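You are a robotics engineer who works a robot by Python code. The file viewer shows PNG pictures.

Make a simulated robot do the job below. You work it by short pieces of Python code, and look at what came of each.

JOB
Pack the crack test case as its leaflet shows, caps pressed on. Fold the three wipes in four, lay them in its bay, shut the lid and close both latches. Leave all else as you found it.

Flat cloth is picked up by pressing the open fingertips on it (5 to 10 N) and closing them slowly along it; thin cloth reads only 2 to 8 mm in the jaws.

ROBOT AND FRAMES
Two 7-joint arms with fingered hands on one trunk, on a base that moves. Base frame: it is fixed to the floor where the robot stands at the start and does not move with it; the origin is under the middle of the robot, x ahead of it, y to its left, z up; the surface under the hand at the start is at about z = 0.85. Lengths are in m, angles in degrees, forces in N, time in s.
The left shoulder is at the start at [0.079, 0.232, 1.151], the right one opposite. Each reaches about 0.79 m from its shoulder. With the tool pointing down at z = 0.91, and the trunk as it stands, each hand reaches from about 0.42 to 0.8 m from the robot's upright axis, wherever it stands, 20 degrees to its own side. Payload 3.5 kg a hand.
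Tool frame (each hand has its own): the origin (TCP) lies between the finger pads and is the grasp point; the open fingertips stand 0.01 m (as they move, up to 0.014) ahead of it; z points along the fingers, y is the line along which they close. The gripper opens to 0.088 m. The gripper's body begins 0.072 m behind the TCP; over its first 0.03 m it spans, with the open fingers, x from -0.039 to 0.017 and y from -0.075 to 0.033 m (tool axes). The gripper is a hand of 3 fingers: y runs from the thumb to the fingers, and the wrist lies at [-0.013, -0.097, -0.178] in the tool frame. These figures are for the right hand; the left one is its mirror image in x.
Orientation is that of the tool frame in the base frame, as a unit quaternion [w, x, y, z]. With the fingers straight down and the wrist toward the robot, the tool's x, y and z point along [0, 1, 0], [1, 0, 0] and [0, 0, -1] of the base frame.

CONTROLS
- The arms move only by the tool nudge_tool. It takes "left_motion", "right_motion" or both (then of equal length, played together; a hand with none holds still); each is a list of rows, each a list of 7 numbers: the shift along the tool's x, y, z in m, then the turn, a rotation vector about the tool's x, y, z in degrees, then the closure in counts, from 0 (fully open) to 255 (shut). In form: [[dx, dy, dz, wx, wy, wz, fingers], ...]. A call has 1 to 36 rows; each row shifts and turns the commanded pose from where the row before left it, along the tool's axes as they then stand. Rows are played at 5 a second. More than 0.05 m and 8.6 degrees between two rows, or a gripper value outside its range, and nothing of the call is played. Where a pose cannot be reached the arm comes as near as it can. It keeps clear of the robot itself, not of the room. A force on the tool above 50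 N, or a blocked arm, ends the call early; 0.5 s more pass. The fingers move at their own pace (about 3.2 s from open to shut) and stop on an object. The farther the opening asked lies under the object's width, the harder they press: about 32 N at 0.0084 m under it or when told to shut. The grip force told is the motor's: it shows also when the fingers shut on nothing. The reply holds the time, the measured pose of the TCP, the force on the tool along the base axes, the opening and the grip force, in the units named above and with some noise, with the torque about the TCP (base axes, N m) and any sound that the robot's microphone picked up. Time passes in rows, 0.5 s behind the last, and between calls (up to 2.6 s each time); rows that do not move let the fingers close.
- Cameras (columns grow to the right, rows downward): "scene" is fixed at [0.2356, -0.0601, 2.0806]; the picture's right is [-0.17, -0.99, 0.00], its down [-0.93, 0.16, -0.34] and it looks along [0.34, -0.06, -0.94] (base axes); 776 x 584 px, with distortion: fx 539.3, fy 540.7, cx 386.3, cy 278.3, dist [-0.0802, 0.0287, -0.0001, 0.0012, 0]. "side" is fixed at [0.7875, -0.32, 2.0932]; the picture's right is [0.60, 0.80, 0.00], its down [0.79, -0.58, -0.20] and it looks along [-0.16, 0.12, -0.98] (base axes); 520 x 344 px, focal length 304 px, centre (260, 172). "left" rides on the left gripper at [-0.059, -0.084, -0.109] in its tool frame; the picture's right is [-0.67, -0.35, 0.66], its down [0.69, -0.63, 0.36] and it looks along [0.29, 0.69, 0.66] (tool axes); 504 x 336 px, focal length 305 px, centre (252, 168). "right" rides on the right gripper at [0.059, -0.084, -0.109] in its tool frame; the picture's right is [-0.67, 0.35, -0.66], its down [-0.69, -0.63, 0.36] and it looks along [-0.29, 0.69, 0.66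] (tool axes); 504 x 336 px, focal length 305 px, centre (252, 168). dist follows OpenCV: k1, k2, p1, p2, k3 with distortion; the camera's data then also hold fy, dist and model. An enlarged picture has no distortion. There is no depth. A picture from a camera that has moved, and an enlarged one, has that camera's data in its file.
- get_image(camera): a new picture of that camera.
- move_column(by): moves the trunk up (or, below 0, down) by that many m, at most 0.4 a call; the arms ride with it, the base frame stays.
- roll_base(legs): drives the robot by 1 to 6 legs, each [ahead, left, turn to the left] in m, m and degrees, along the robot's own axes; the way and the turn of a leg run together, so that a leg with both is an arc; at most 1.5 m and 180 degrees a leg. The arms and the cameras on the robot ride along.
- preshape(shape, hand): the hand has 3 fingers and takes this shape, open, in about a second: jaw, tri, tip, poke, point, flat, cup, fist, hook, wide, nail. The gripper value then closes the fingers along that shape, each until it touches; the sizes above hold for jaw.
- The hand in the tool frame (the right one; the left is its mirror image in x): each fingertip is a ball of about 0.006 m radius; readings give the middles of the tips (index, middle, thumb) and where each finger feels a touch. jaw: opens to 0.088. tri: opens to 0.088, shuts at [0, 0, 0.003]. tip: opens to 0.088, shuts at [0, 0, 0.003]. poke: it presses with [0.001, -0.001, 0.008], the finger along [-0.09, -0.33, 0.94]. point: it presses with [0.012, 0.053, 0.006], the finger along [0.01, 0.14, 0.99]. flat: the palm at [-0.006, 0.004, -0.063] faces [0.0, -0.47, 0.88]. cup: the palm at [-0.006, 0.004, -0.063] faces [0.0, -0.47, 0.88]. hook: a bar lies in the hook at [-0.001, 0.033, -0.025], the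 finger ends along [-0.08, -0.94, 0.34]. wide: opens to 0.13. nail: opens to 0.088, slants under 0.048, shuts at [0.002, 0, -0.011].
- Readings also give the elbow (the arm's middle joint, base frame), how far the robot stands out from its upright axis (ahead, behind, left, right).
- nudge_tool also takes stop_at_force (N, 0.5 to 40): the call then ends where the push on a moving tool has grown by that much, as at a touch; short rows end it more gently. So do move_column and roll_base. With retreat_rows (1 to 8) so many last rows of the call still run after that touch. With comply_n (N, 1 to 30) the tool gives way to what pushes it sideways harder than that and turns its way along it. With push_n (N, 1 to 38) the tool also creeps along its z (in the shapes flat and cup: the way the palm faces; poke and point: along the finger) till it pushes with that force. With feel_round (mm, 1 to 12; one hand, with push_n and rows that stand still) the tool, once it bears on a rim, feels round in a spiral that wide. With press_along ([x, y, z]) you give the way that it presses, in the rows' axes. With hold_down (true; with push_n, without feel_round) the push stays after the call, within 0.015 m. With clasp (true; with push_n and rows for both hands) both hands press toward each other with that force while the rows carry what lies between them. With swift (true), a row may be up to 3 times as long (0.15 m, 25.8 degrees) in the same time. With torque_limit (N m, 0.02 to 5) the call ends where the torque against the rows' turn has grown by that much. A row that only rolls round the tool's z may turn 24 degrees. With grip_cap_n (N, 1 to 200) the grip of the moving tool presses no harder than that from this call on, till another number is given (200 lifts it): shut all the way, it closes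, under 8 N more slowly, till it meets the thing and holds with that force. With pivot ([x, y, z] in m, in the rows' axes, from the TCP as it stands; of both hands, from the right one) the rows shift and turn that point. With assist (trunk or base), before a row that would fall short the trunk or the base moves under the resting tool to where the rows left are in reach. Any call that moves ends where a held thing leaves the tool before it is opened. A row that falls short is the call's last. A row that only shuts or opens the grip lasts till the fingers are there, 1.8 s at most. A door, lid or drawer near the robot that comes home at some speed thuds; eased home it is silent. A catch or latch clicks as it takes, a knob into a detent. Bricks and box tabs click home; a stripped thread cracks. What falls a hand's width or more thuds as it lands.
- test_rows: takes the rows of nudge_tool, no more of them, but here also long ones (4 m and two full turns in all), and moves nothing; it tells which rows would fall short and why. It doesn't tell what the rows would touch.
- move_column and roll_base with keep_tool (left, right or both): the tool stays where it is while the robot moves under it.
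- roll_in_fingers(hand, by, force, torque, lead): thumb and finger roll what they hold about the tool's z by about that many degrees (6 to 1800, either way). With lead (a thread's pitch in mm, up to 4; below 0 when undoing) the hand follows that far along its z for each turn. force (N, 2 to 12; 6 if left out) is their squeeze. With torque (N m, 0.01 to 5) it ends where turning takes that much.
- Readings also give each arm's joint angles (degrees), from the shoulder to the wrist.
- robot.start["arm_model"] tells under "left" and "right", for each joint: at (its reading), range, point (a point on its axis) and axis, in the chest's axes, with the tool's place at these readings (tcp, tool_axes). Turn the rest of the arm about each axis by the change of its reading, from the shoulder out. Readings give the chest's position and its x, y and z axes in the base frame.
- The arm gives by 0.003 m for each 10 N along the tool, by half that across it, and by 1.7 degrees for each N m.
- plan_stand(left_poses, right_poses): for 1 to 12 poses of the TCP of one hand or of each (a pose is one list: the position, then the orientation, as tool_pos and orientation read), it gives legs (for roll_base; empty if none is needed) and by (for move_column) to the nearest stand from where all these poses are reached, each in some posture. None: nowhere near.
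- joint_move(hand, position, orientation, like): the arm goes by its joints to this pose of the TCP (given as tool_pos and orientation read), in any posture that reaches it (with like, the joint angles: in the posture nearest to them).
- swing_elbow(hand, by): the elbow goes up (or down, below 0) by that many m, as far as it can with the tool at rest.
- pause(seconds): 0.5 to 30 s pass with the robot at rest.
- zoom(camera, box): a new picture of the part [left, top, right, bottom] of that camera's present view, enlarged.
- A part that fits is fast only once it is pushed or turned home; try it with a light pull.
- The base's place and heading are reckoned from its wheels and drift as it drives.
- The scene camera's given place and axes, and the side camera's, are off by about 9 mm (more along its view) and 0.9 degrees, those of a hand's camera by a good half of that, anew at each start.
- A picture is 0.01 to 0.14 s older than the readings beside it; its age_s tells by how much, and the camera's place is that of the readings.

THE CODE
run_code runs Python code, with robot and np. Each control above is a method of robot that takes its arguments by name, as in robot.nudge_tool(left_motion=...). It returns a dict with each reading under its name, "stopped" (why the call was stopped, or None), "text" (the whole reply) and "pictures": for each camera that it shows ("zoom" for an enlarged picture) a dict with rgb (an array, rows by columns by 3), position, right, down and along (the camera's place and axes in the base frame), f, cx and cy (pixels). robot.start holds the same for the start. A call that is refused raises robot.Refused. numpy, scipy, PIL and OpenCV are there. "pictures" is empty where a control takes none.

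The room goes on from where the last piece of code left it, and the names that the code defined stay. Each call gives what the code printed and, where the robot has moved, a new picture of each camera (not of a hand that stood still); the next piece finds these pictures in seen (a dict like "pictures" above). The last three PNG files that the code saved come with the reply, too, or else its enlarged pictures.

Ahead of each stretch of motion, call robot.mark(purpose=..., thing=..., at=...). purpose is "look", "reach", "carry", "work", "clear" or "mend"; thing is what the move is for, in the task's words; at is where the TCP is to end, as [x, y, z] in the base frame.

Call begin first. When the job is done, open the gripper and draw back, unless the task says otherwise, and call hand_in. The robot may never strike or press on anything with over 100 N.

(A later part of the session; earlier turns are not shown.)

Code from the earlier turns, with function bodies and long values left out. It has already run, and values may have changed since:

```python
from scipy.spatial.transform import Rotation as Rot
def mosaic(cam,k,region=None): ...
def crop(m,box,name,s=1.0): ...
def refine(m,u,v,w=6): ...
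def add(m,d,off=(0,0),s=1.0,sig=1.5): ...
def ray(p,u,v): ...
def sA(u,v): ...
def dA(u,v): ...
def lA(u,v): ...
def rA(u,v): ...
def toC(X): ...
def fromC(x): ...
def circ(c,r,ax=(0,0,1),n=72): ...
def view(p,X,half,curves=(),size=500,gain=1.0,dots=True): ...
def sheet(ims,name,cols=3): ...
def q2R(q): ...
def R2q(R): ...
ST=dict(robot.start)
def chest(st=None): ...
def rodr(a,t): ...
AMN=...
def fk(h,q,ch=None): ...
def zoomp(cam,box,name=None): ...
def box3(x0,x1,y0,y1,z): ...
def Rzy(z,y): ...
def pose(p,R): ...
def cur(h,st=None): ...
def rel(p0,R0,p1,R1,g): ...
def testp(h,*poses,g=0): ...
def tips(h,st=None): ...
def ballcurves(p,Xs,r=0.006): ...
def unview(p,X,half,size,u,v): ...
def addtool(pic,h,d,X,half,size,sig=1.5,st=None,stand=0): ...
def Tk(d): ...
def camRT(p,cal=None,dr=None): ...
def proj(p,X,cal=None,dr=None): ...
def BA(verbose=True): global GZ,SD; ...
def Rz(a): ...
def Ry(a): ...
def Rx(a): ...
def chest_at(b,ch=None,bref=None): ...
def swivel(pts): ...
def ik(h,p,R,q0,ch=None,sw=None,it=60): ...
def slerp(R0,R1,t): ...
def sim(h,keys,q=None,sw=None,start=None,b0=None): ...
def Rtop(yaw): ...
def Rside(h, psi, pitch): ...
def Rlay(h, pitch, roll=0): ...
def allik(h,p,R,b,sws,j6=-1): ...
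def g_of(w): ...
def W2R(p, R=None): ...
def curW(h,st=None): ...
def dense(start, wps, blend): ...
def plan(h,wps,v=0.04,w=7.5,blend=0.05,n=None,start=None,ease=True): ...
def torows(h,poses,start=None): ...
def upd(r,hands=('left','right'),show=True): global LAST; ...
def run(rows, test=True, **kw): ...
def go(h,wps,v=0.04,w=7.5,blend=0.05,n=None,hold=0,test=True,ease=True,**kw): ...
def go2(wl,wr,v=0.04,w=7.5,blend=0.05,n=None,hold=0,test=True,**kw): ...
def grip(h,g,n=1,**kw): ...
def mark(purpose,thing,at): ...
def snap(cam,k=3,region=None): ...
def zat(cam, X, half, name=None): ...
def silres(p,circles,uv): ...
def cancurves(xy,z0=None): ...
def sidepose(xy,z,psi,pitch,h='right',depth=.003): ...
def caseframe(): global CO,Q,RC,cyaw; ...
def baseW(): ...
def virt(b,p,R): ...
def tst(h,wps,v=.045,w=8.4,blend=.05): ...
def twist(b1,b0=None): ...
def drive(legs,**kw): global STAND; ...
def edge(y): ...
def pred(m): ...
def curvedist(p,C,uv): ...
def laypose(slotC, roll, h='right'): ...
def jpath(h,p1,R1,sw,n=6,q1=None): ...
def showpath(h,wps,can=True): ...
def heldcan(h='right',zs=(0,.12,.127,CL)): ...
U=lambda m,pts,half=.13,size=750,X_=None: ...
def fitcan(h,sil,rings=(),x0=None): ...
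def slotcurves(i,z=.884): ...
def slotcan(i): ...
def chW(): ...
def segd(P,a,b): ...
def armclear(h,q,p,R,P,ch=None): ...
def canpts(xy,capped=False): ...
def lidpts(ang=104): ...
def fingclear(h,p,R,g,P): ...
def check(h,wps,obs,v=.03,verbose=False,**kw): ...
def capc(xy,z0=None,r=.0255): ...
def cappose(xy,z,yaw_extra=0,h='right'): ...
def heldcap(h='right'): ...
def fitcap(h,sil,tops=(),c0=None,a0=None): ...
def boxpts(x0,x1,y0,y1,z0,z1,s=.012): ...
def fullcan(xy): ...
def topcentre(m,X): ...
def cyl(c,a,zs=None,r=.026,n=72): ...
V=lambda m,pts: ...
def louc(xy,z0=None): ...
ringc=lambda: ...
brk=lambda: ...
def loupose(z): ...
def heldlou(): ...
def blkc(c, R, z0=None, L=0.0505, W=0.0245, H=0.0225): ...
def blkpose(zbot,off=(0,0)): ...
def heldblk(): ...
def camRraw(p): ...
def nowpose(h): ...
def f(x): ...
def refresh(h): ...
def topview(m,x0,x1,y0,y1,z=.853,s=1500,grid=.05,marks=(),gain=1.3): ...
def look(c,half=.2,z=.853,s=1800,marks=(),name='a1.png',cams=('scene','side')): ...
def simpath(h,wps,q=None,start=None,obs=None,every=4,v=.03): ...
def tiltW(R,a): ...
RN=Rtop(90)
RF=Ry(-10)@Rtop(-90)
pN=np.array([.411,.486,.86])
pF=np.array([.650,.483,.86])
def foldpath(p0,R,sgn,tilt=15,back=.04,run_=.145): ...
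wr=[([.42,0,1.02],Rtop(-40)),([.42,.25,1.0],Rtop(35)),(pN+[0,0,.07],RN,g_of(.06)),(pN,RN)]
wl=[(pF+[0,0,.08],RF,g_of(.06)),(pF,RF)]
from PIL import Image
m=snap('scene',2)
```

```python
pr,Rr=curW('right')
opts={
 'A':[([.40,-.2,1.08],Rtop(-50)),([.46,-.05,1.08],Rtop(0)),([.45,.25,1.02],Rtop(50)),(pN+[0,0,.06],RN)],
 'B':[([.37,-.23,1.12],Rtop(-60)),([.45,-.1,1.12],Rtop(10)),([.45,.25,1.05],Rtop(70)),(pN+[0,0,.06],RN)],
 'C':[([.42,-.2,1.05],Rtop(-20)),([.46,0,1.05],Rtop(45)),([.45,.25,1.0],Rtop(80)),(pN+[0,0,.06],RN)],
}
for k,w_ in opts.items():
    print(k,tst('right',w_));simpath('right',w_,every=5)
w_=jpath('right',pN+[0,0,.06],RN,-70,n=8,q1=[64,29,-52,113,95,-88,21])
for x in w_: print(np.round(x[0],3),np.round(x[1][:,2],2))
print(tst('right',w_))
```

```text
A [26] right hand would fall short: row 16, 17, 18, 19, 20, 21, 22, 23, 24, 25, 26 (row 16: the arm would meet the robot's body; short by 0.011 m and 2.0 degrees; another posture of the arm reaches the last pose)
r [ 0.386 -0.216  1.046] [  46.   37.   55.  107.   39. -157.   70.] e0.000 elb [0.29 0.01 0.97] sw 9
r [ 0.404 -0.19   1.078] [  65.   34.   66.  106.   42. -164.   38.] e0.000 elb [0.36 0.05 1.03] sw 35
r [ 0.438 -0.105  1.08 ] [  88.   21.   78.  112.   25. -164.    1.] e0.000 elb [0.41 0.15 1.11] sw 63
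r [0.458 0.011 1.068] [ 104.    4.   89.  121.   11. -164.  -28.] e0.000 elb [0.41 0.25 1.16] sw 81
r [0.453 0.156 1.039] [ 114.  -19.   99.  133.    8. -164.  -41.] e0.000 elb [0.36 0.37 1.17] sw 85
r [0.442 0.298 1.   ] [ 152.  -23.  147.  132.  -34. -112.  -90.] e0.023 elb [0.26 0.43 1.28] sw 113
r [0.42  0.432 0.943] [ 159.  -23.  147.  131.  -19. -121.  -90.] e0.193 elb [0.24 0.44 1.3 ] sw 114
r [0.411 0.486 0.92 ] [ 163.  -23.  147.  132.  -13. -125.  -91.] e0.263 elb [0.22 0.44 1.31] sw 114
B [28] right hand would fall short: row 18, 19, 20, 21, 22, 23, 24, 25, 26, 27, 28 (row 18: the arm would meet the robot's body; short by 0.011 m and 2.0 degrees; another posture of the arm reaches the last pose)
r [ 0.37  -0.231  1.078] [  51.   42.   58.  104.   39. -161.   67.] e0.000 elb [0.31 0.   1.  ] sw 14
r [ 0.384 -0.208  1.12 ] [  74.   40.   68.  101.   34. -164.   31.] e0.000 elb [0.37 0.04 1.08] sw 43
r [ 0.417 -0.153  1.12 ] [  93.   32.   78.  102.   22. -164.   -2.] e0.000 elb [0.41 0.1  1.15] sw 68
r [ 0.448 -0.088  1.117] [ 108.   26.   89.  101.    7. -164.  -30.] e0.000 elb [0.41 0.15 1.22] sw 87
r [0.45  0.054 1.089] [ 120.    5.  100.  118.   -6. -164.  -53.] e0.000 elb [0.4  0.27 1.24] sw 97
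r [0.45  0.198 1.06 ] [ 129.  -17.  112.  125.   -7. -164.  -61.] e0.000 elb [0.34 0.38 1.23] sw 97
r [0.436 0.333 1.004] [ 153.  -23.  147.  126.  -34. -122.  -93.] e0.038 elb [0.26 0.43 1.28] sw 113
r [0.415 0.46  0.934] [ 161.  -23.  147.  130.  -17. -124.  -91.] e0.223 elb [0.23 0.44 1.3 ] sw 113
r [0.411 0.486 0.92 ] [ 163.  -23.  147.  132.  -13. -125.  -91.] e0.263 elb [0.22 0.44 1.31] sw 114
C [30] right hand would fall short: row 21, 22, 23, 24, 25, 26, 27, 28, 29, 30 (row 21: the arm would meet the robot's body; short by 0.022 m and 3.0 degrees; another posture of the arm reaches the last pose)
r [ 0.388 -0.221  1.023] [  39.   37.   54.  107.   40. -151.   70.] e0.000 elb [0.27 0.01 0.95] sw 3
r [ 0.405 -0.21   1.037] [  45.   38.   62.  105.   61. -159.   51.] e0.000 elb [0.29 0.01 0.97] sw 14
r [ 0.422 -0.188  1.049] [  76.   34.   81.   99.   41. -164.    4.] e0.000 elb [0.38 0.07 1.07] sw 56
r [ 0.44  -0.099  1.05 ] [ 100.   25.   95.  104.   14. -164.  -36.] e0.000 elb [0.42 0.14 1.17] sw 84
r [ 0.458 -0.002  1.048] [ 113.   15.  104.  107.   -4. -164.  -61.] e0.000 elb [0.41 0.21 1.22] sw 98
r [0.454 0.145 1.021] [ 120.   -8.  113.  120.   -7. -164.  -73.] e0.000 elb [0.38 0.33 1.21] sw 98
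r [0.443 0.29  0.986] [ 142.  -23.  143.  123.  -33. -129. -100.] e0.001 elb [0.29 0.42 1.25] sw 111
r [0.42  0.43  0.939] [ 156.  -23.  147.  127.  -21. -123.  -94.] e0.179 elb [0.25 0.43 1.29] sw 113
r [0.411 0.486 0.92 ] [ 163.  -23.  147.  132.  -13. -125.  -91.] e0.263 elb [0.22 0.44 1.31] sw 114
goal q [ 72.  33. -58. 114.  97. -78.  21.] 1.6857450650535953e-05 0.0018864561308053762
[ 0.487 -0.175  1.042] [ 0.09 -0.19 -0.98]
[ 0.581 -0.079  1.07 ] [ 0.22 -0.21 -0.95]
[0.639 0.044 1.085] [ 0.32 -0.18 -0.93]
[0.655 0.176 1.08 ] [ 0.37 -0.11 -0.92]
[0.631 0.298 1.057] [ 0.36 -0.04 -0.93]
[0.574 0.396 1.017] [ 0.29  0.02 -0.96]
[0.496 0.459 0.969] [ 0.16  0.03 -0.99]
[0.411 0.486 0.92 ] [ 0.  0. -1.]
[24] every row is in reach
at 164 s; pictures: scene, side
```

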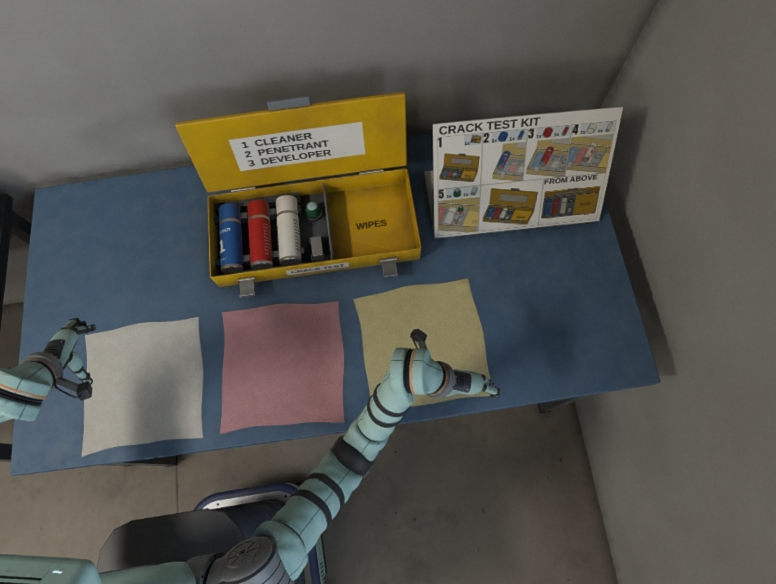

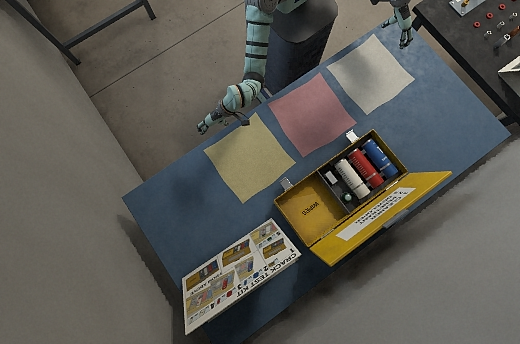

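```python
wj=jpath('right',pN+[0,0,.05],RN,-70,n=8,q1=[64,29,-52,113,95,-88,21])
def shr(wj,k):
    p0=curW('right')[0];p1=wj[-1][0];out=[]
    for i,(p,R) in enumerate(wj):
        t=(i+1)/len(wj);l=p0*(1-t)+p1*t
        q=p.copy();q[0]=l[0]+(p[0]-l[0])*k;q[2]=l[2]+(p[2]-l[2])*k
        out.append((q,R))
    return out
for k in(1,.75,.6,.45):
    w_=shr(wj,k);print(k,tst('right',w_));simpath('right',w_,every=6)
```

```text
goal q [ 71.  33. -59. 113.  95. -77.  20.] 2.743844334678281e-05 0.0027540828305398462
1 [24] every row is in reach
r [ 0.513 -0.149  1.049] [  45.   35.   33.  104.   32. -141.   81.] e0.000 elb [0.3  0.03 0.96] sw -8
r [ 0.614 -0.011  1.075] [  50.   34.   16.  106.   43. -129.   68.] e0.000 elb [0.33 0.05 0.97] sw -17
r [0.652 0.16  1.075] [  55.   29.    2.  108.   53. -118.   53.] e0.000 elb [0.35 0.09 0.98] sw -24
r [0.615 0.327 1.037] [  56.   21.  -11.  110.   66. -114.   38.] e0.000 elb [0.36 0.13 0.96] sw -28
r [0.508 0.448 0.967] [  53.   14.  -24.  112.   83. -115.   27.] e0.000 elb [0.34 0.17 0.94] sw -30
r [0.411 0.486 0.91 ] [  49.   11.  -33.  112.   95. -118.   23.] e0.000 elb [0.32 0.18 0.92] sw -31
0.75 [24] every row is in reach
r [ 0.478 -0.15   1.035] [  40.   32.   37.  111.   34. -143.   79.] e0.000 elb [0.28 0.04 0.94] sw -6
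r [ 0.555 -0.013  1.051] [  42.   28.   23.  120.   46. -136.   68.] e0.000 elb [0.3  0.06 0.93] sw -12
r [0.587 0.156 1.047] [  45.   24.    6.  124.   56. -129.   56.] e0.000 elb [0.31 0.1  0.93] sw -18
r [0.562 0.322 1.015] [  48.   17.  -10.  123.   66. -123.   43.] e0.000 elb [0.32 0.14 0.92] sw -23
r [0.485 0.445 0.958] [  48.   10.  -23.  117.   81. -121.   30.] e0.000 elb [0.32 0.18 0.92] sw -25
r [0.411 0.486 0.91 ] [  47.    8.  -31.  112.   96. -123.   24.] e0.000 elb [0.31 0.2  0.91] sw -26
0.6 [24] every row is in reach
r [ 0.458 -0.15   1.026] [  38.   31.   39.  115.   35. -144.   78.] e0.000 elb [0.27 0.04 0.93] sw -5
r [ 0.521 -0.013  1.036] [  37.   25.   26.  128.   48. -140.   67.] e0.000 elb [0.28 0.07 0.91] sw -10
r [0.547 0.156 1.03 ] [  39.   20.    8.  133.   57. -135.   57.] e0.000 elb [0.29 0.11 0.9 ] sw -15
r [0.529 0.322 1.001] [  42.   14.  -10.  130.   66. -128.   45.] e0.000 elb [0.3  0.15 0.9 ] sw -20
r [0.469 0.445 0.951] [  45.    8.  -23.  120.   80. -124.   31.] e0.000 elb [0.31 0.19 0.9 ] sw -22
r [0.411 0.486 0.91 ] [  46.    6.  -30.  112.   96. -126.   24.] e0.000 elb [0.3 0.2 0.9] sw -24
0.45 [24] every row is in reach
r [ 0.438 -0.15   1.018] [  35.   29.   42.  119.   36. -145.   77.] e0.000 elb [0.26 0.04 0.91] sw -4
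r [ 0.487 -0.013  1.021] [  33.   22.   30.  135.   50. -142.   66.] e0.000 elb [0.25 0.08 0.89] sw -7
r [0.508 0.156 1.012] [  33.   16.    9.  141.   58. -139.   57.] e0.000 elb [0.26 0.12 0.88] sw -12
r [0.496 0.322 0.987] [  37.   11.  -11.  137.   65. -132.   46.] e0.000 elb [0.27 0.16 0.88] sw -17
r [0.453 0.445 0.945] [  42.    6.  -23.  123.   79. -127.   32.] e0.000 elb [0.29 0.19 0.89] sw -19
r [0.411 0.486 0.91 ] [  45.    4.  -28.  112.   96. -128.   25.] e0.000 elb [0.3  0.21 0.9 ] sw -22
at 164 s; pictures: scene, side
```

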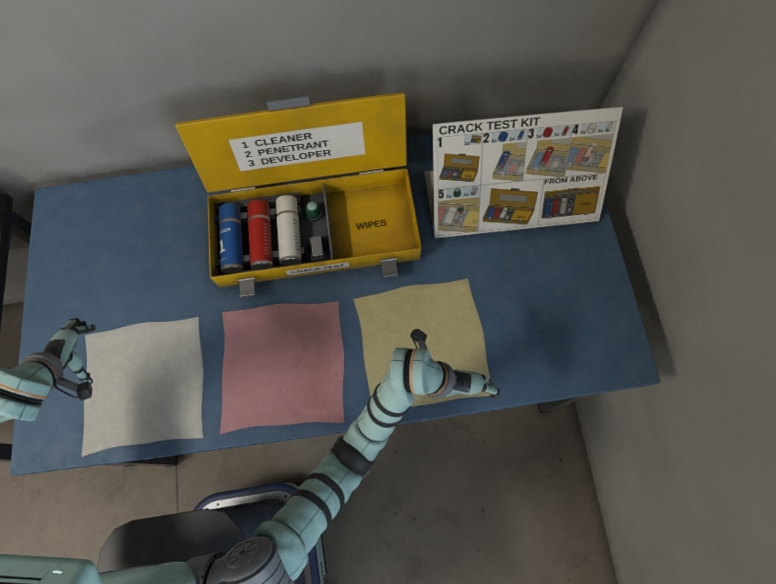

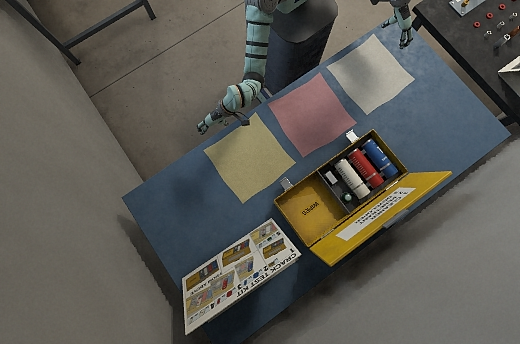

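```python
ms=look((0.52,0.48),0.2,marks=[pN,pF],name='b1.png')
pi_=np.array([.46,.27,1.0]);Ri_=Rtop(55)
qi,ep,er,pts=ik('right',pi_,Ri_,[64,29,-52,113,95,-88,21],chW(),-75,it=200);print(np.round(qi),ep,np.round(pts[3],2))
q0=np.array(ST['right_joint angles'])
for s in np.linspace(0,1,7):
    p,R,pts,_=fk('right',q0*(1-s)+qi*s,chW());print(np.round(p,3),np.round(pts[3],2),np.round(pts[5],2))
simpath('right',[(pN+[0,0,.06],RN),(pN,RN)]+foldpath(pN,RN,-1),q=qi,start=(pi_,Ri_),every=3)
```

```text
[ 56.  70. -31. 129. 108. -84.  37.] 1.6958889587565217e-07 [ 0.28 -0.06  1.09]
[ 0.368 -0.231  1.011] [0.28 0.02 0.95] [ 0.39 -0.12  1.18]
[ 0.477 -0.189  1.089] [0.29 0.   0.97] [ 0.41 -0.05  1.23]
[ 0.559 -0.096  1.142] [ 0.29 -0.01  1.  ] [0.43 0.01 1.25]
[0.599 0.024 1.152] [ 0.3  -0.02  1.02] [0.43 0.07 1.26]
[0.591 0.138 1.118] [ 0.3  -0.04  1.05] [0.43 0.12 1.24]
[0.54  0.222 1.059] [ 0.29 -0.05  1.07] [0.43 0.16 1.22]
[0.46 0.27 1.  ] [ 0.28 -0.06  1.09] [0.41 0.18 1.18]
r [0.442 0.349 0.971] [ 61.  56. -40. 128. 102. -86.  35.] e0.000 elb [ 0.33 -0.    1.06] sw -70
r [0.424 0.428 0.941] [ 64.  41. -48. 121.  98. -87.  29.] e0.000 elb [0.37 0.06 1.03] sw -65
r [0.411 0.486 0.89 ] [ 62.  29. -54. 112.  92. -85.  18.] e0.000 elb [0.37 0.12 0.99] sw -60
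r [0.411 0.508 0.937] [ 70.  26. -52. 111.  97. -88.  24.] e0.000 elb [0.39 0.14 1.02] sw -62
r [0.411 0.486 0.962] [ 70.  31. -49. 115. 102. -88.  25.] e0.000 elb [0.39 0.12 1.03] sw -63
r [0.411 0.425 0.902] [ 48.  39. -41. 121.  98. -78.   4.] e0.000 elb [0.32 0.05 0.96] sw -56
r [0.411 0.381 0.865] [ 36.  43. -36. 120. 101. -73. -12.] e0.000 elb [0.26 0.01 0.94] sw -56
at 164 s; pictures: b1.png
```

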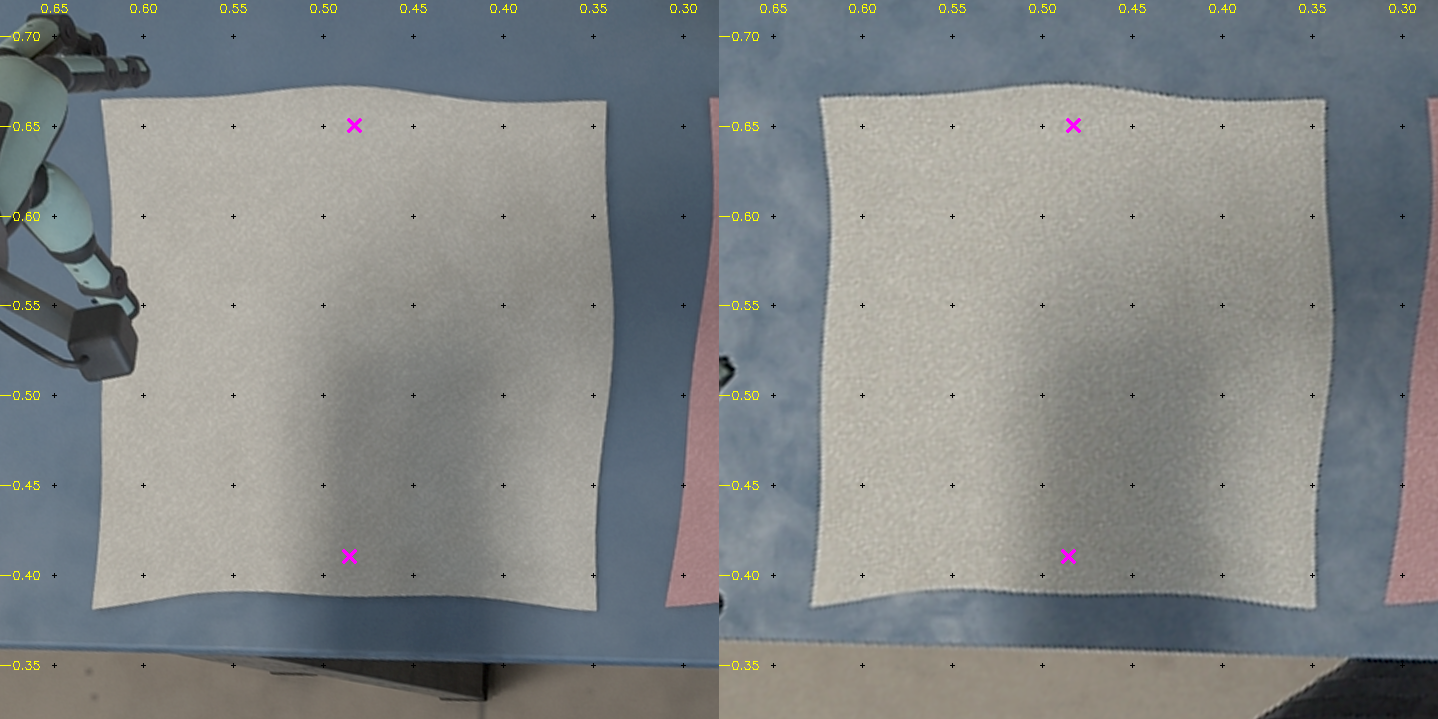

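```python
pi_=np.array([.44,.32,.98]);Ri_=Rtop(68)
qi,ep,er,pts=ik('right',pi_,Ri_,[64,29,-52,113,95,-88,21],chW(),-75,it=200);print(np.round(qi),ep,np.round(pts[3],2))
mark('reach','white wipe',pN)
p_,R_=W2R(pi_,Ri_)
r=robot.joint_move(hand='right',position=[float(a) for a in p_],orientation=R2q(R_),like=[float(a) for a in qi]);upd(r,['right'])
g0=g_of(.055)
wl=[([.60,.475,1.02],slerp(curW('left')[1],RF,.65),g0*.6),(pF+[0,0,.05],RF,g0),(pF+[0,0,.014],RF,g0)]
wr=[(pN+[0,-.02,.06],RN,g0),(pN+[0,0,.014],RN,g0)]
print(tst('left',wl),tst('right',wr))
simpath('left',wl);simpath('right',wr)
```

```text
[ 61.  64. -39. 129. 107. -81.  30.] 9.305827487525802e-06 [ 0.31 -0.03  1.08]
t 167.3 stopped: None
  right pos [0.4399 0.3202 0.9799] F [-0.9, 0.2, 0.8] M [0.13, -0.11, -0.05] open 0.0824 grip 0.1 q [62.5, 64.9, -40.9, 130.1, 106.9, -79.5, 29.8] elb [0.308, -0.038, 1.092]
[12] every row is in reach [7] every row is in reach
l [0.555 0.463 1.096] [  93.   45.  -51.  106.  100. -109.   88.] e0.000 elb [0.4  0.77 1.17] sw 79
l [0.583 0.471 1.048] [ 80.  42. -43. 101.  94. -96.  50.] e0.000 elb [0.39 0.78 1.11] sw 67
l [0.615 0.477 0.987] [ 72.  37. -38.  88.  98. -88.   9.] e0.000 elb [0.39 0.77 1.06] sw 59
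l [0.65  0.483 0.903] [ 70.  28. -36.  65. 105. -89. -31.] e0.000 elb [0.39 0.73 1.03] sw 53
l [0.65  0.483 0.874] [ 67.  26. -36.  63. 103. -86. -35.] e0.000 elb [0.38 0.72 1.02] sw 52
r [0.422 0.411 0.942] [ 66.  46. -50. 123. 100. -81.  25.] e0.000 elb [0.36 0.04 1.05] sw -71
r [0.411 0.486 0.874] [ 64.  31. -58. 112.  90. -79.  17.] e0.000 elb [0.37 0.11 1.  ] sw -64
at 167 s; pictures: scene, right, side
```

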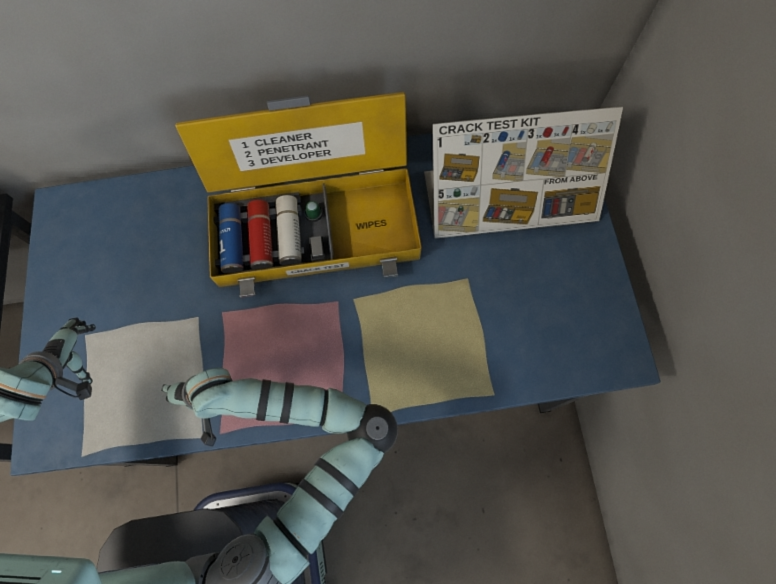

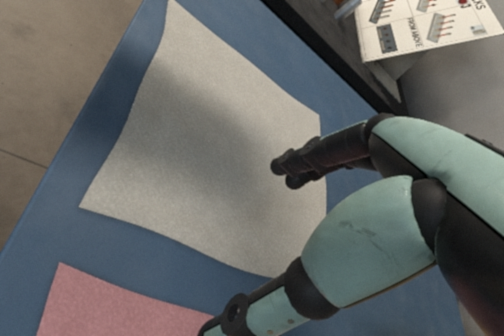

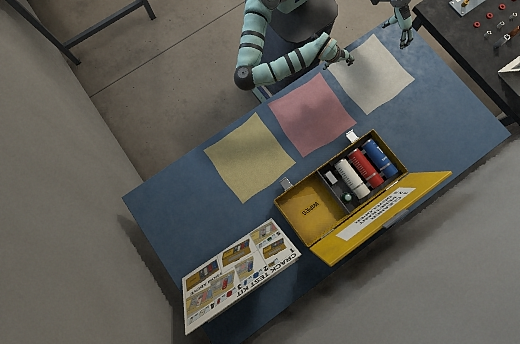

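```python
wl=[([.60,.475,1.02],slerp(curW('left')[1],RF,.65),g0*.6),(pF+[0,0,.05],RF,g0),(pF+[0,0,.011],RF,g0)]
wr=[(pN+[0,-.02,.06],RN,g0),(pN+[0,0,.011],RN,g0)]
r=go2(wl,wr,blend=.04,grip_cap_n=200)
mark('work','white wipe',pN)
Z=lambda g,n:[[0,0,0,0,0,0,int(g)]]*n
r=run({'left':Z(g0,5),'right':Z(g0,5)},False,push_n=7)
print(r['text'])
```

```text
t 171.3 stopped: None
  left pos [0.6491 0.4831 0.8731] F [-0.5, -1.4, 1.4] M [0.45, -0.31, -0.01] open 0.0546 grip 0.1 q [67.2, 27.5, -37.0, 64.9, 103.5, -85.3, -34.7] elb [0.388, 0.723, 1.016]
  right pos [0.4118 0.4858 0.8714] F [-2.0, 0.5, 2.7] M [-0.17, -0.28, -0.12] open 0.0556 grip 0.0 q [63.8, 30.7, -58.4, 112.5, 89.6, -78.7, 17.5] elb [0.368, 0.107, 0.998]
  >> left joints allow a turn about the tool's z of: [40.0, -120.0] | right joints allow a turn about the tool's z of: [90.0, -250.0]
t 172.7 stopped: None
  left pos [0.6499 0.4829 0.8676] F [0.5, -0.3, 3.0] M [0.35, -0.19, -0.04] open 0.0546 grip 0.0 q [66.9, 27.0, -37.0, 64.1, 103.1, -84.9, -35.6] elb [0.387, 0.721, 1.014]
  right pos [0.4122 0.486  0.8668] F [-2.0, 0.1, 2.3] M [-0.13, -0.29, -0.11] open 0.0556 grip 0.0 q [63.3, 30.5, -58.6, 112.1, 89.1, -78.3, 17.0] elb [0.367, 0.107, 0.995]
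  >> left joints allow a turn about the tool's z of: [40.0, -120.0] | right joints allow a turn about the tool's z of: [90.0, -250.0]
time: 172.7
left_tool_pos: [0.6518, 0.4748, 0.8676]
left_orientation: [0.002, 0.996, -0.008, 0.089]
left_ft_force: [0.5, -0.3, 3.0]
left_mean force: [0.79, -0.98, 2.52]
left_moment: [0.35, -0.19, -0.04]
left_opening: 0.0546
left_grip_force: 0.0
left_shape: jaw
left_fingertips: [[-0.0052, 0.0325, 0.0031], [0.0087, 0.0331, 0.003], [-0.0005, -0.0341, 0.0034]]
left_joint angles: [66.9, 27.0, -37.0, 64.1, 103.1, -84.9, -35.6]
left_elbow: [0.387, 0.721, 1.014]
right_tool_pos: [0.4141, 0.4811, 0.8668]
right_orientation: [0.001, 0.009, 1.0, -0.001]
right_ft_force: [-2.0, 0.1, 2.3]
right_mean force: [-2.16, 0.26, 2.24]
right_moment: [-0.13, -0.29, -0.11]
right_opening: 0.0556
right_grip_force: 0.0
right_shape: jaw
right_fingertips: [[0.0054, 0.0329, 0.0043], [-0.0084, 0.0334, 0.0027], [-0.0003, -0.0339, 0.003]]
right_joint angles: [63.3, 30.5, -58.6, 112.1, 89.1, -78.3, 17.0]
right_elbow: [0.367, 0.107, 0.995]
left joints allow a turn about the tool's z of: [40.0, -120.0]
right joints allow a turn about the tool's z of: [90.0, -250.0]
trunk travel left (down, up): [-0.213, 0.241]
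robot x, y, heading: [0.0406, 0.4268, -0.5]
stands out: [0.65, 0.25, 0.38, 0.38]
chest position: [0.0607, 0.4263, 1.1355]
chest axes: [[0.9874, -0.0095, -0.1581], [0.0096, 1.0, -0.0001], [0.1581, -0.0014, 0.9874]]
at 173 s; pictures: scene, right, left, side
```

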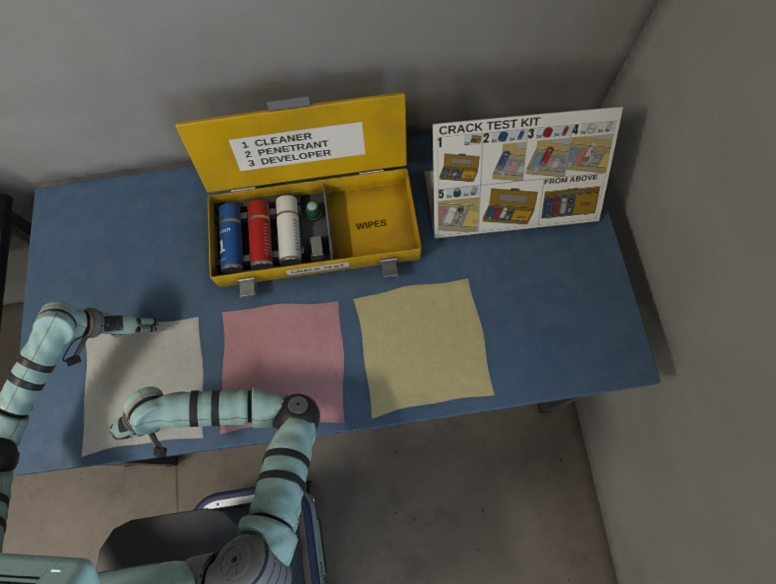

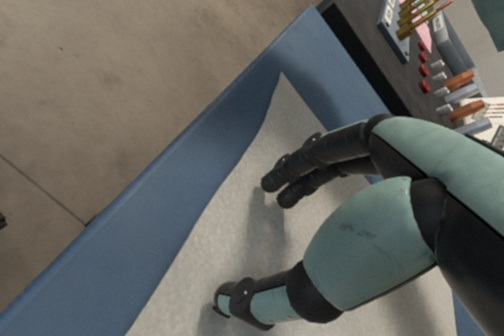

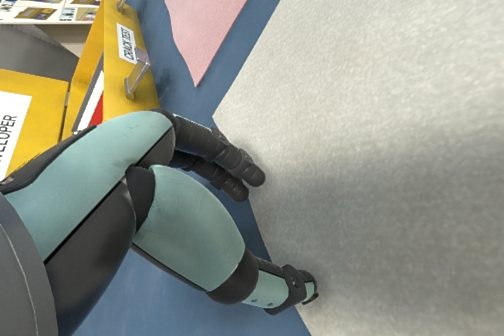

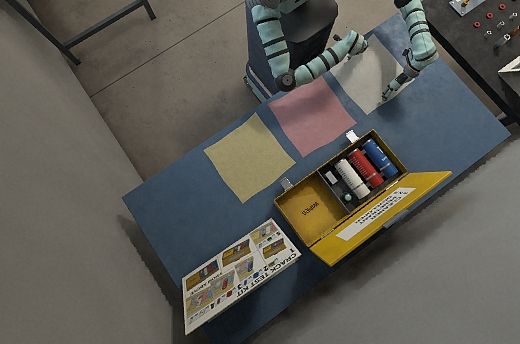

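```python
r=run({'left':[[0,0,.002,0,0,0,g0]]*2+Z(g0,5),'right':[[0,0,.002,0,0,0,g0]]*2+Z(g0,5)},False,push_n=8)
print([l for l in r['text'].split('\n') if 'finger' in l or 'mean' in l or 'touch' in l])
```

```text
t 174.5 stopped: None
  left pos [0.651  0.4826 0.861 ] F [-1.9, 0.9, 7.4] M [0.11, -0.33, -0.07] open 0.0546 grip 0.0 q [66.6, 26.3, -36.8, 62.5, 102.8, -84.2, -37.3] elb [0.387, 0.718, 1.012]
  right pos [0.412  0.4858 0.8617] F [-1.6, -0.9, 8.1] M [0.05, -0.36, -0.13] open 0.0556 grip 0.1 q [62.4, 30.4, -58.7, 111.7, 88.3, -77.6, 15.9] elb [0.364, 0.106, 0.991]
  >> left joints allow a turn about the tool's z of: [30.0, -120.0] | right joints allow a turn about the tool's z of: [90.0, -250.0]
['left_mean force: [-0.86, -0.34, 5.11]', 'left_fingertips: [[-0.0052, 0.0325, 0.0031], [0.0087, 0.0331, 0.003], [-0.0005, -0.0341, 0.0034]]', 'right_mean force: [-1.26, -0.59, 6.48]', 'right_fingertips: [[0.0044, 0.0329, 0.0026], [-0.0084, 0.0334, 0.0027], [-0.0003, -0.0339, 0.003]]']
at 175 s; pictures: scene, right, left, side
```

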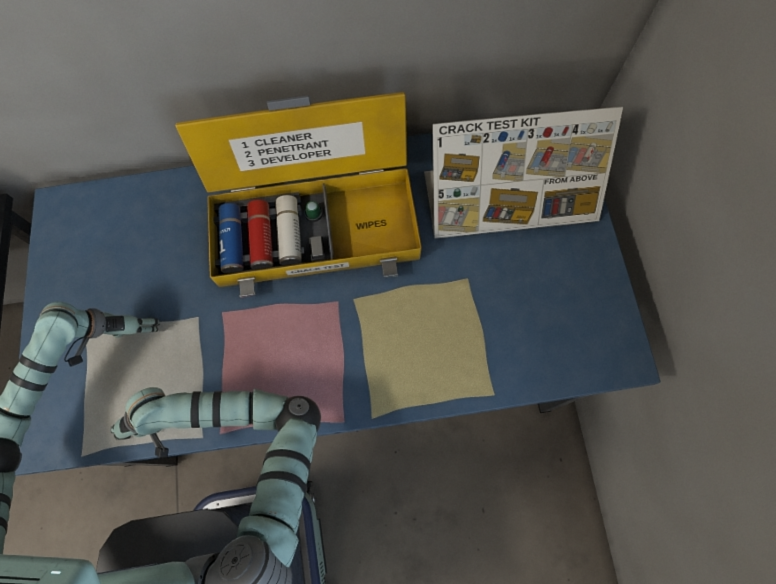

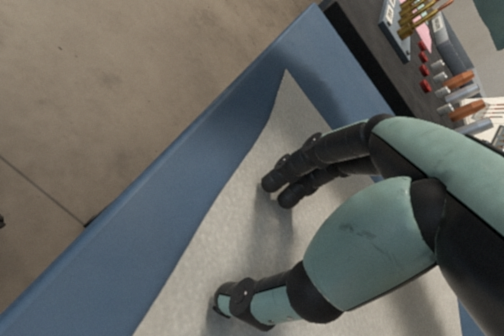

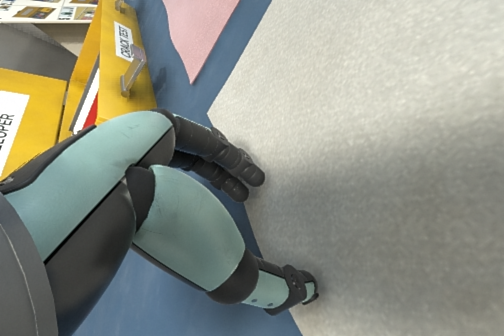

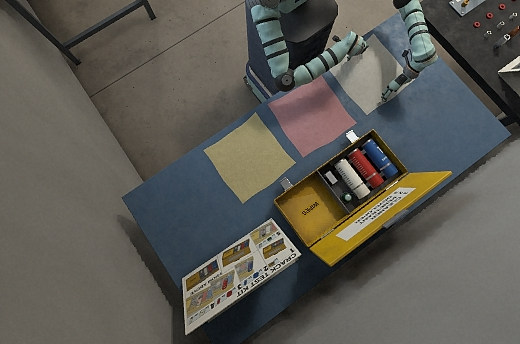

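```python
rows=[[0,0,0,0,0,0,int(g)] for g in np.linspace(g0,255,14)[1:]]+Z(255,2)
r=run({'left':rows,'right':rows},False,push_n=8)
print([l for l in r['text'].split('\n') if 'finger' in l or 'mean' in l or 'touch' in l])
ms=look((0.52,0.48),0.2,name='b1.png')
```

```text
t 182.0 stopped: None
  left pos [0.6509 0.4829 0.8605] F [-2.2, -0.8, 9.1] M [0.27, -0.15, 0.01] open 0.0034 grip 32.3 q [66.6, 26.3, -36.8, 62.3, 102.7, -84.1, -37.4] elb [0.387, 0.718, 1.012]
  right pos [0.4113 0.4858 0.8607] F [-1.4, -1.0, 9.6] M [0.14, -0.13, -0.19] open 0.0055 grip 32.0 q [62.5, 30.3, -58.9, 111.5, 88.3, -77.5, 15.8] elb [0.364, 0.107, 0.991]
  >> left joints allow a turn about the tool's z of: [30.0, -120.0] | right joints allow a turn about the tool's z of: [90.0, -250.0]
['left_mean force: [-0.66, -1.13, 7.69]', 'left_fingertips: [[-0.0041, 0.007, 0.002], [0.0105, 0.0038, 0.001], [-0.0005, -0.0022, 0.0003]]', 'right_mean force: [-1.12, -0.54, 7.76]', 'right_fingertips: [[0.0037, 0.0075, 0.0018], [-0.012, 0.0065, 0.0023], [0.0001, -0.0054, 0.0009]]']
at 182 s; pictures: scene, right, left, side, b1.png
```

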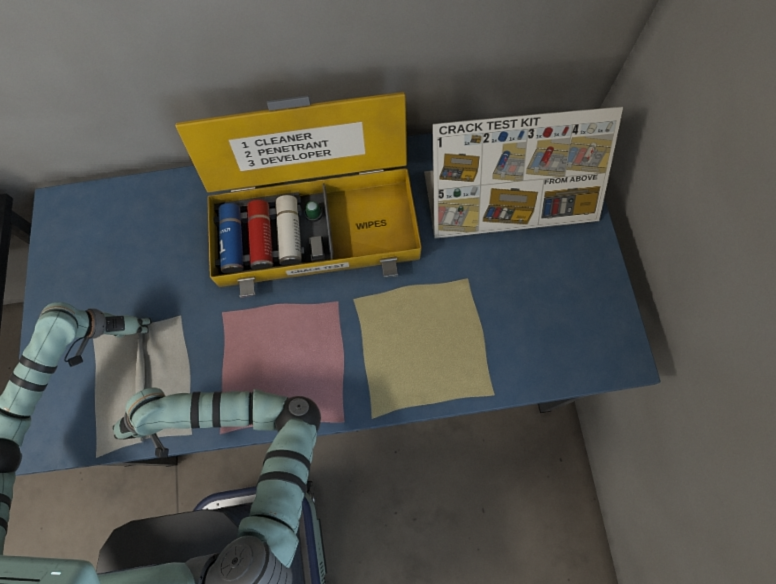

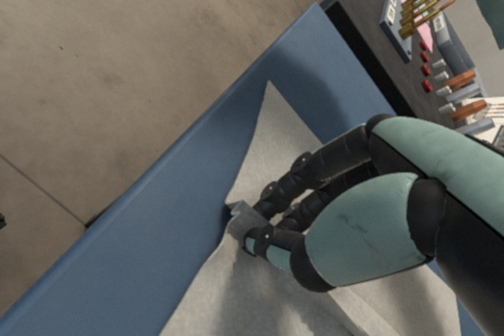

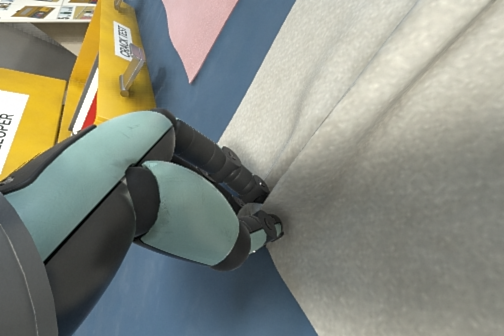

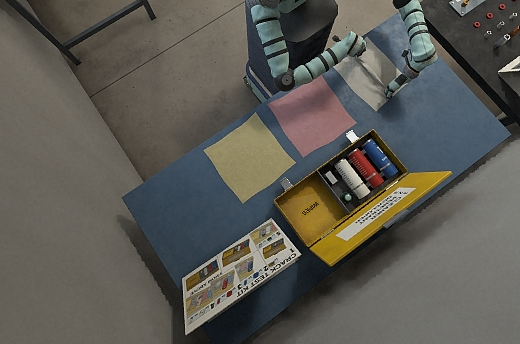

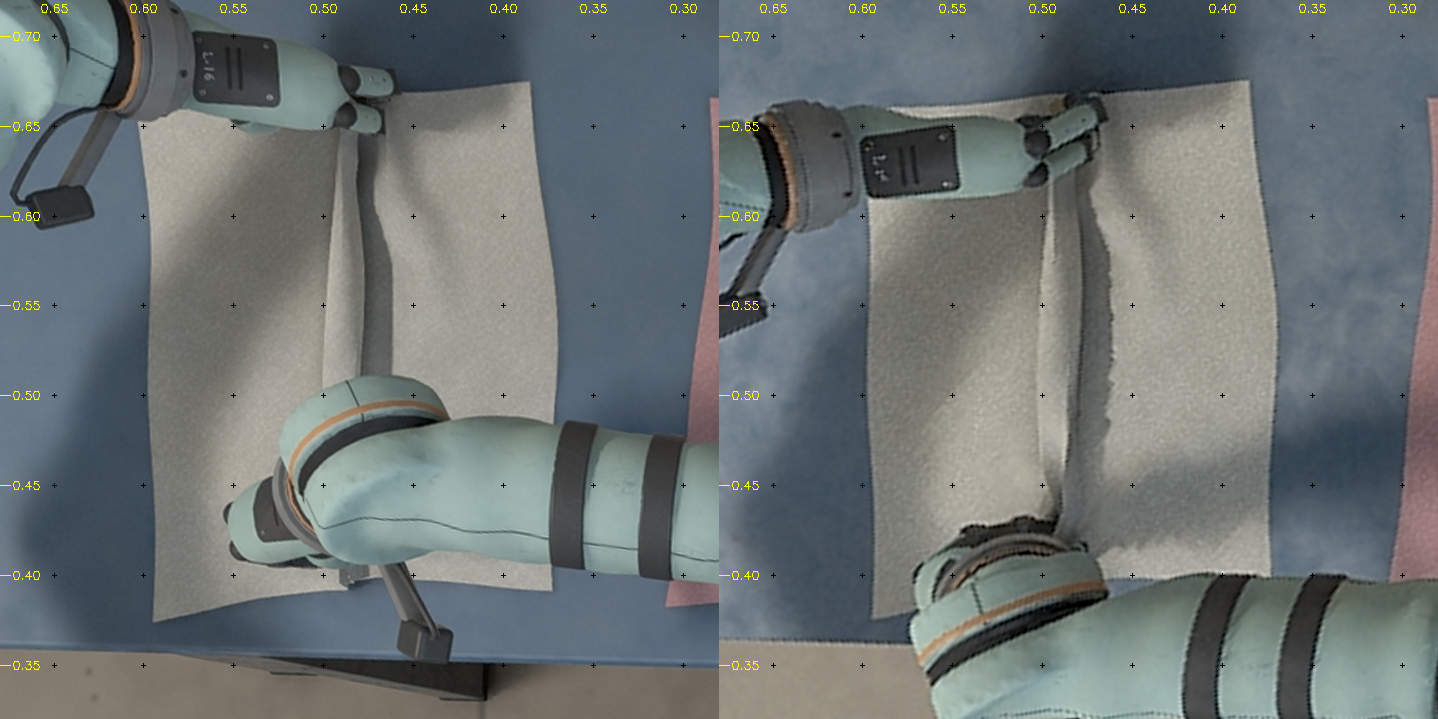

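```python
pl,Rl=curW('left');pr,Rr=curW('right')
mark('work','white wipe',pN+[0,-.105,0])
r=go2([(pl+[0,.008,.05],RF),(pl+[0,.035,.135],RF)],[(pr+[0,.008,.05],RN),(pr+[0,.035,.135],RN)],v=.025)
a=zat('side',[.53,.52,.93],.2);b=zat('scene',[.53,.52,.93],.2);sheet([a['rgb'],b['rgb']],'b1.png',2)
```

```text
t 184.1 stopped: None
  left pos [0.6524 0.5184 0.9921] F [-2.3, -1.6, 0.2] M [0.31, -0.28, 0.12] open 0.0026 grip 32.0 q [76.7, 35.7, -34.7, 68.2, 117.3, -98.6, -24.1] elb [0.403, 0.748, 1.079]
  right pos [0.4124 0.5213 0.9926] F [1.5, 0.9, 1.2] M [-0.06, -0.18, -0.06] open 0.001 grip 32.4 q [82.4, 28.6, -54.3, 110.1, 105.2, -85.0, 28.9] elb [0.409, 0.146, 1.086]
  >> left joints allow a turn about the tool's z of: [40.0, -140.0] | right joints allow a turn about the tool's z of: [120.0, -80.0]
Traceback (most recent call last):
  File "code100", line 5, in <module>
    a=zat('side',[.53,.52,.93],.2);b=zat('scene',[.53,.52,.93],.2);sheet([a['rgb'],b['rgb']],'b1.png',2)
                                                                   ~~~~~^^^^^^^^^^^^^^^^^^^^^^^^^^^^^^^^
  File "code11", line 23, in sheet
    Image.fromarray(np.vstack([np.hstack(ims[i:i+cols]) for i in range(0,len(ims),cols)])).save(name)
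                               ~~~~~~~~~^^^^^^^^^^^^^^^
ValueError: all the input array dimensions except for the concatenation axis must match exactly, but along dimension 0, the array at index 0 has size 344 and the array at index 1 has size 584
at 184 s; pictures: scene, right, left, side, 1109_zoom.png, 1111_zoom.png
```

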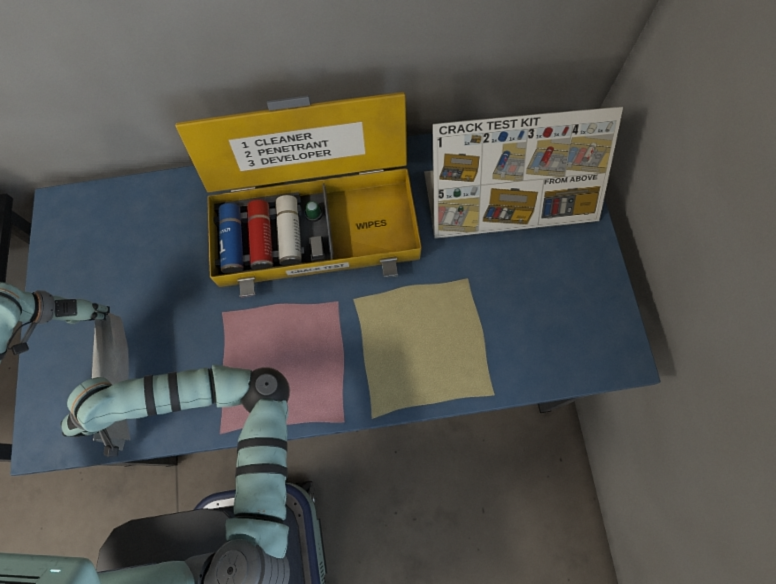

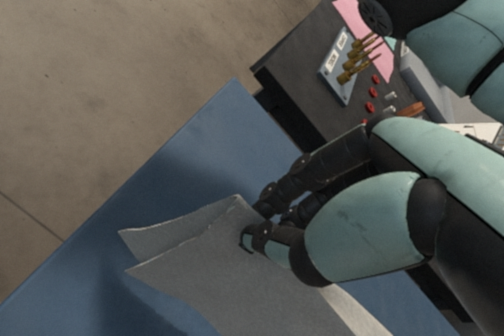

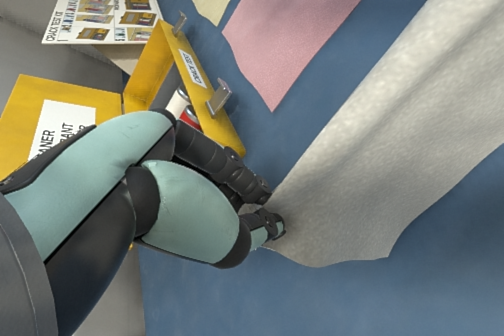

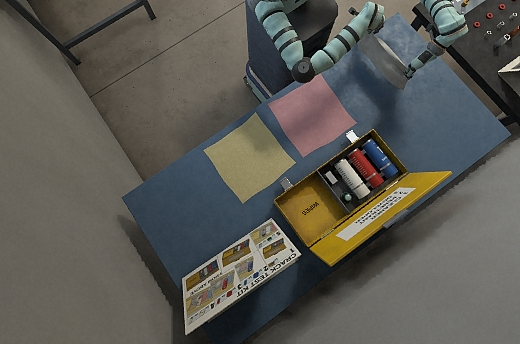

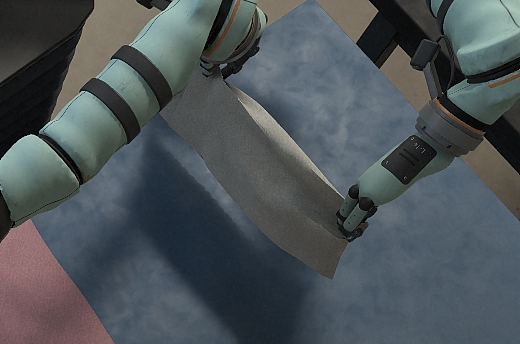

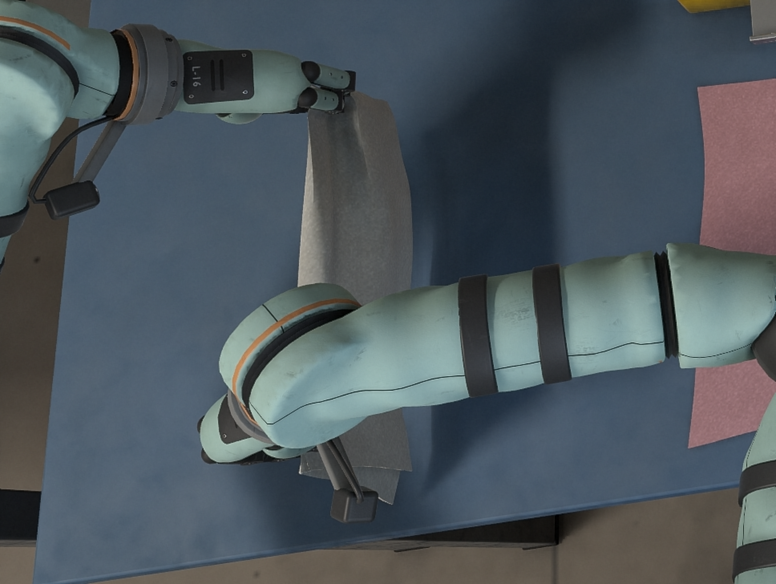

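```python
def laypath(p,R,d,zend=.867,run_=.145,tilt=18):
    d=np.array(d,float);ax=np.cross(d,[0,0,1.]);T=lambda a:Rot.from_rotvec(-np.radians(a)*ax).as_matrix()@R
    h=p[2]-zend
    return [(p+d*.025-[0,0,.010],R),(p+d*(run_-.025)-[0,0,h-.014],T(tilt)),(p+d*run_-[0,0,h],T(tilt))]
pl,Rl=curW('left');pr,Rr=curW('right')
wl=laypath(np.array([.651,pl[1],pl[2]]),RF,[0,-1,0]);wr=laypath(np.array([.411,pr[1],pr[2]]),RN,[0,-1,0])
print(wl[-1][0],wl[-1][1][:,2],wr[-1][0],wr[-1][1][:,2])
assert wr[-1][1][1,2]>0.2
r=go2(wl,wr,v=.02,blend=.03)
ms=look((0.52,0.45),0.2,name='b1.png')
```

```text
[0.651  0.3734 0.867 ] [ 0.1736  0.3043 -0.9366] [0.411  0.3763 0.867 ] [ 0.      0.309  -0.9511]
t 188.8 stopped: None
  left pos [0.6512 0.3721 0.8669] F [-2.8, 0.5, 4.8] M [0.11, 0.24, 0.06] open 0.0026 grip 31.6 q [86.1, 5.2, -49.0, 35.5, 93.5, -86.1, -28.8] elb [0.403, 0.578, 1.076]
  right pos [0.4119 0.3752 0.8674] F [3.5, -0.4, -0.2] M [0.11, -0.3, -0.02] open 0.001 grip 32.1 q [37.2, 48.7, -38.6, 121.1, 103.4, -64.5, -17.8] elb [0.258, -0.009, 0.96]
  >> left joints allow a turn about the tool's z of: [0.0, -120.0] | right joints allow a turn about the tool's z of: [120.0, -230.0]
at 189 s; pictures: scene, right, left, side, b1.png
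```

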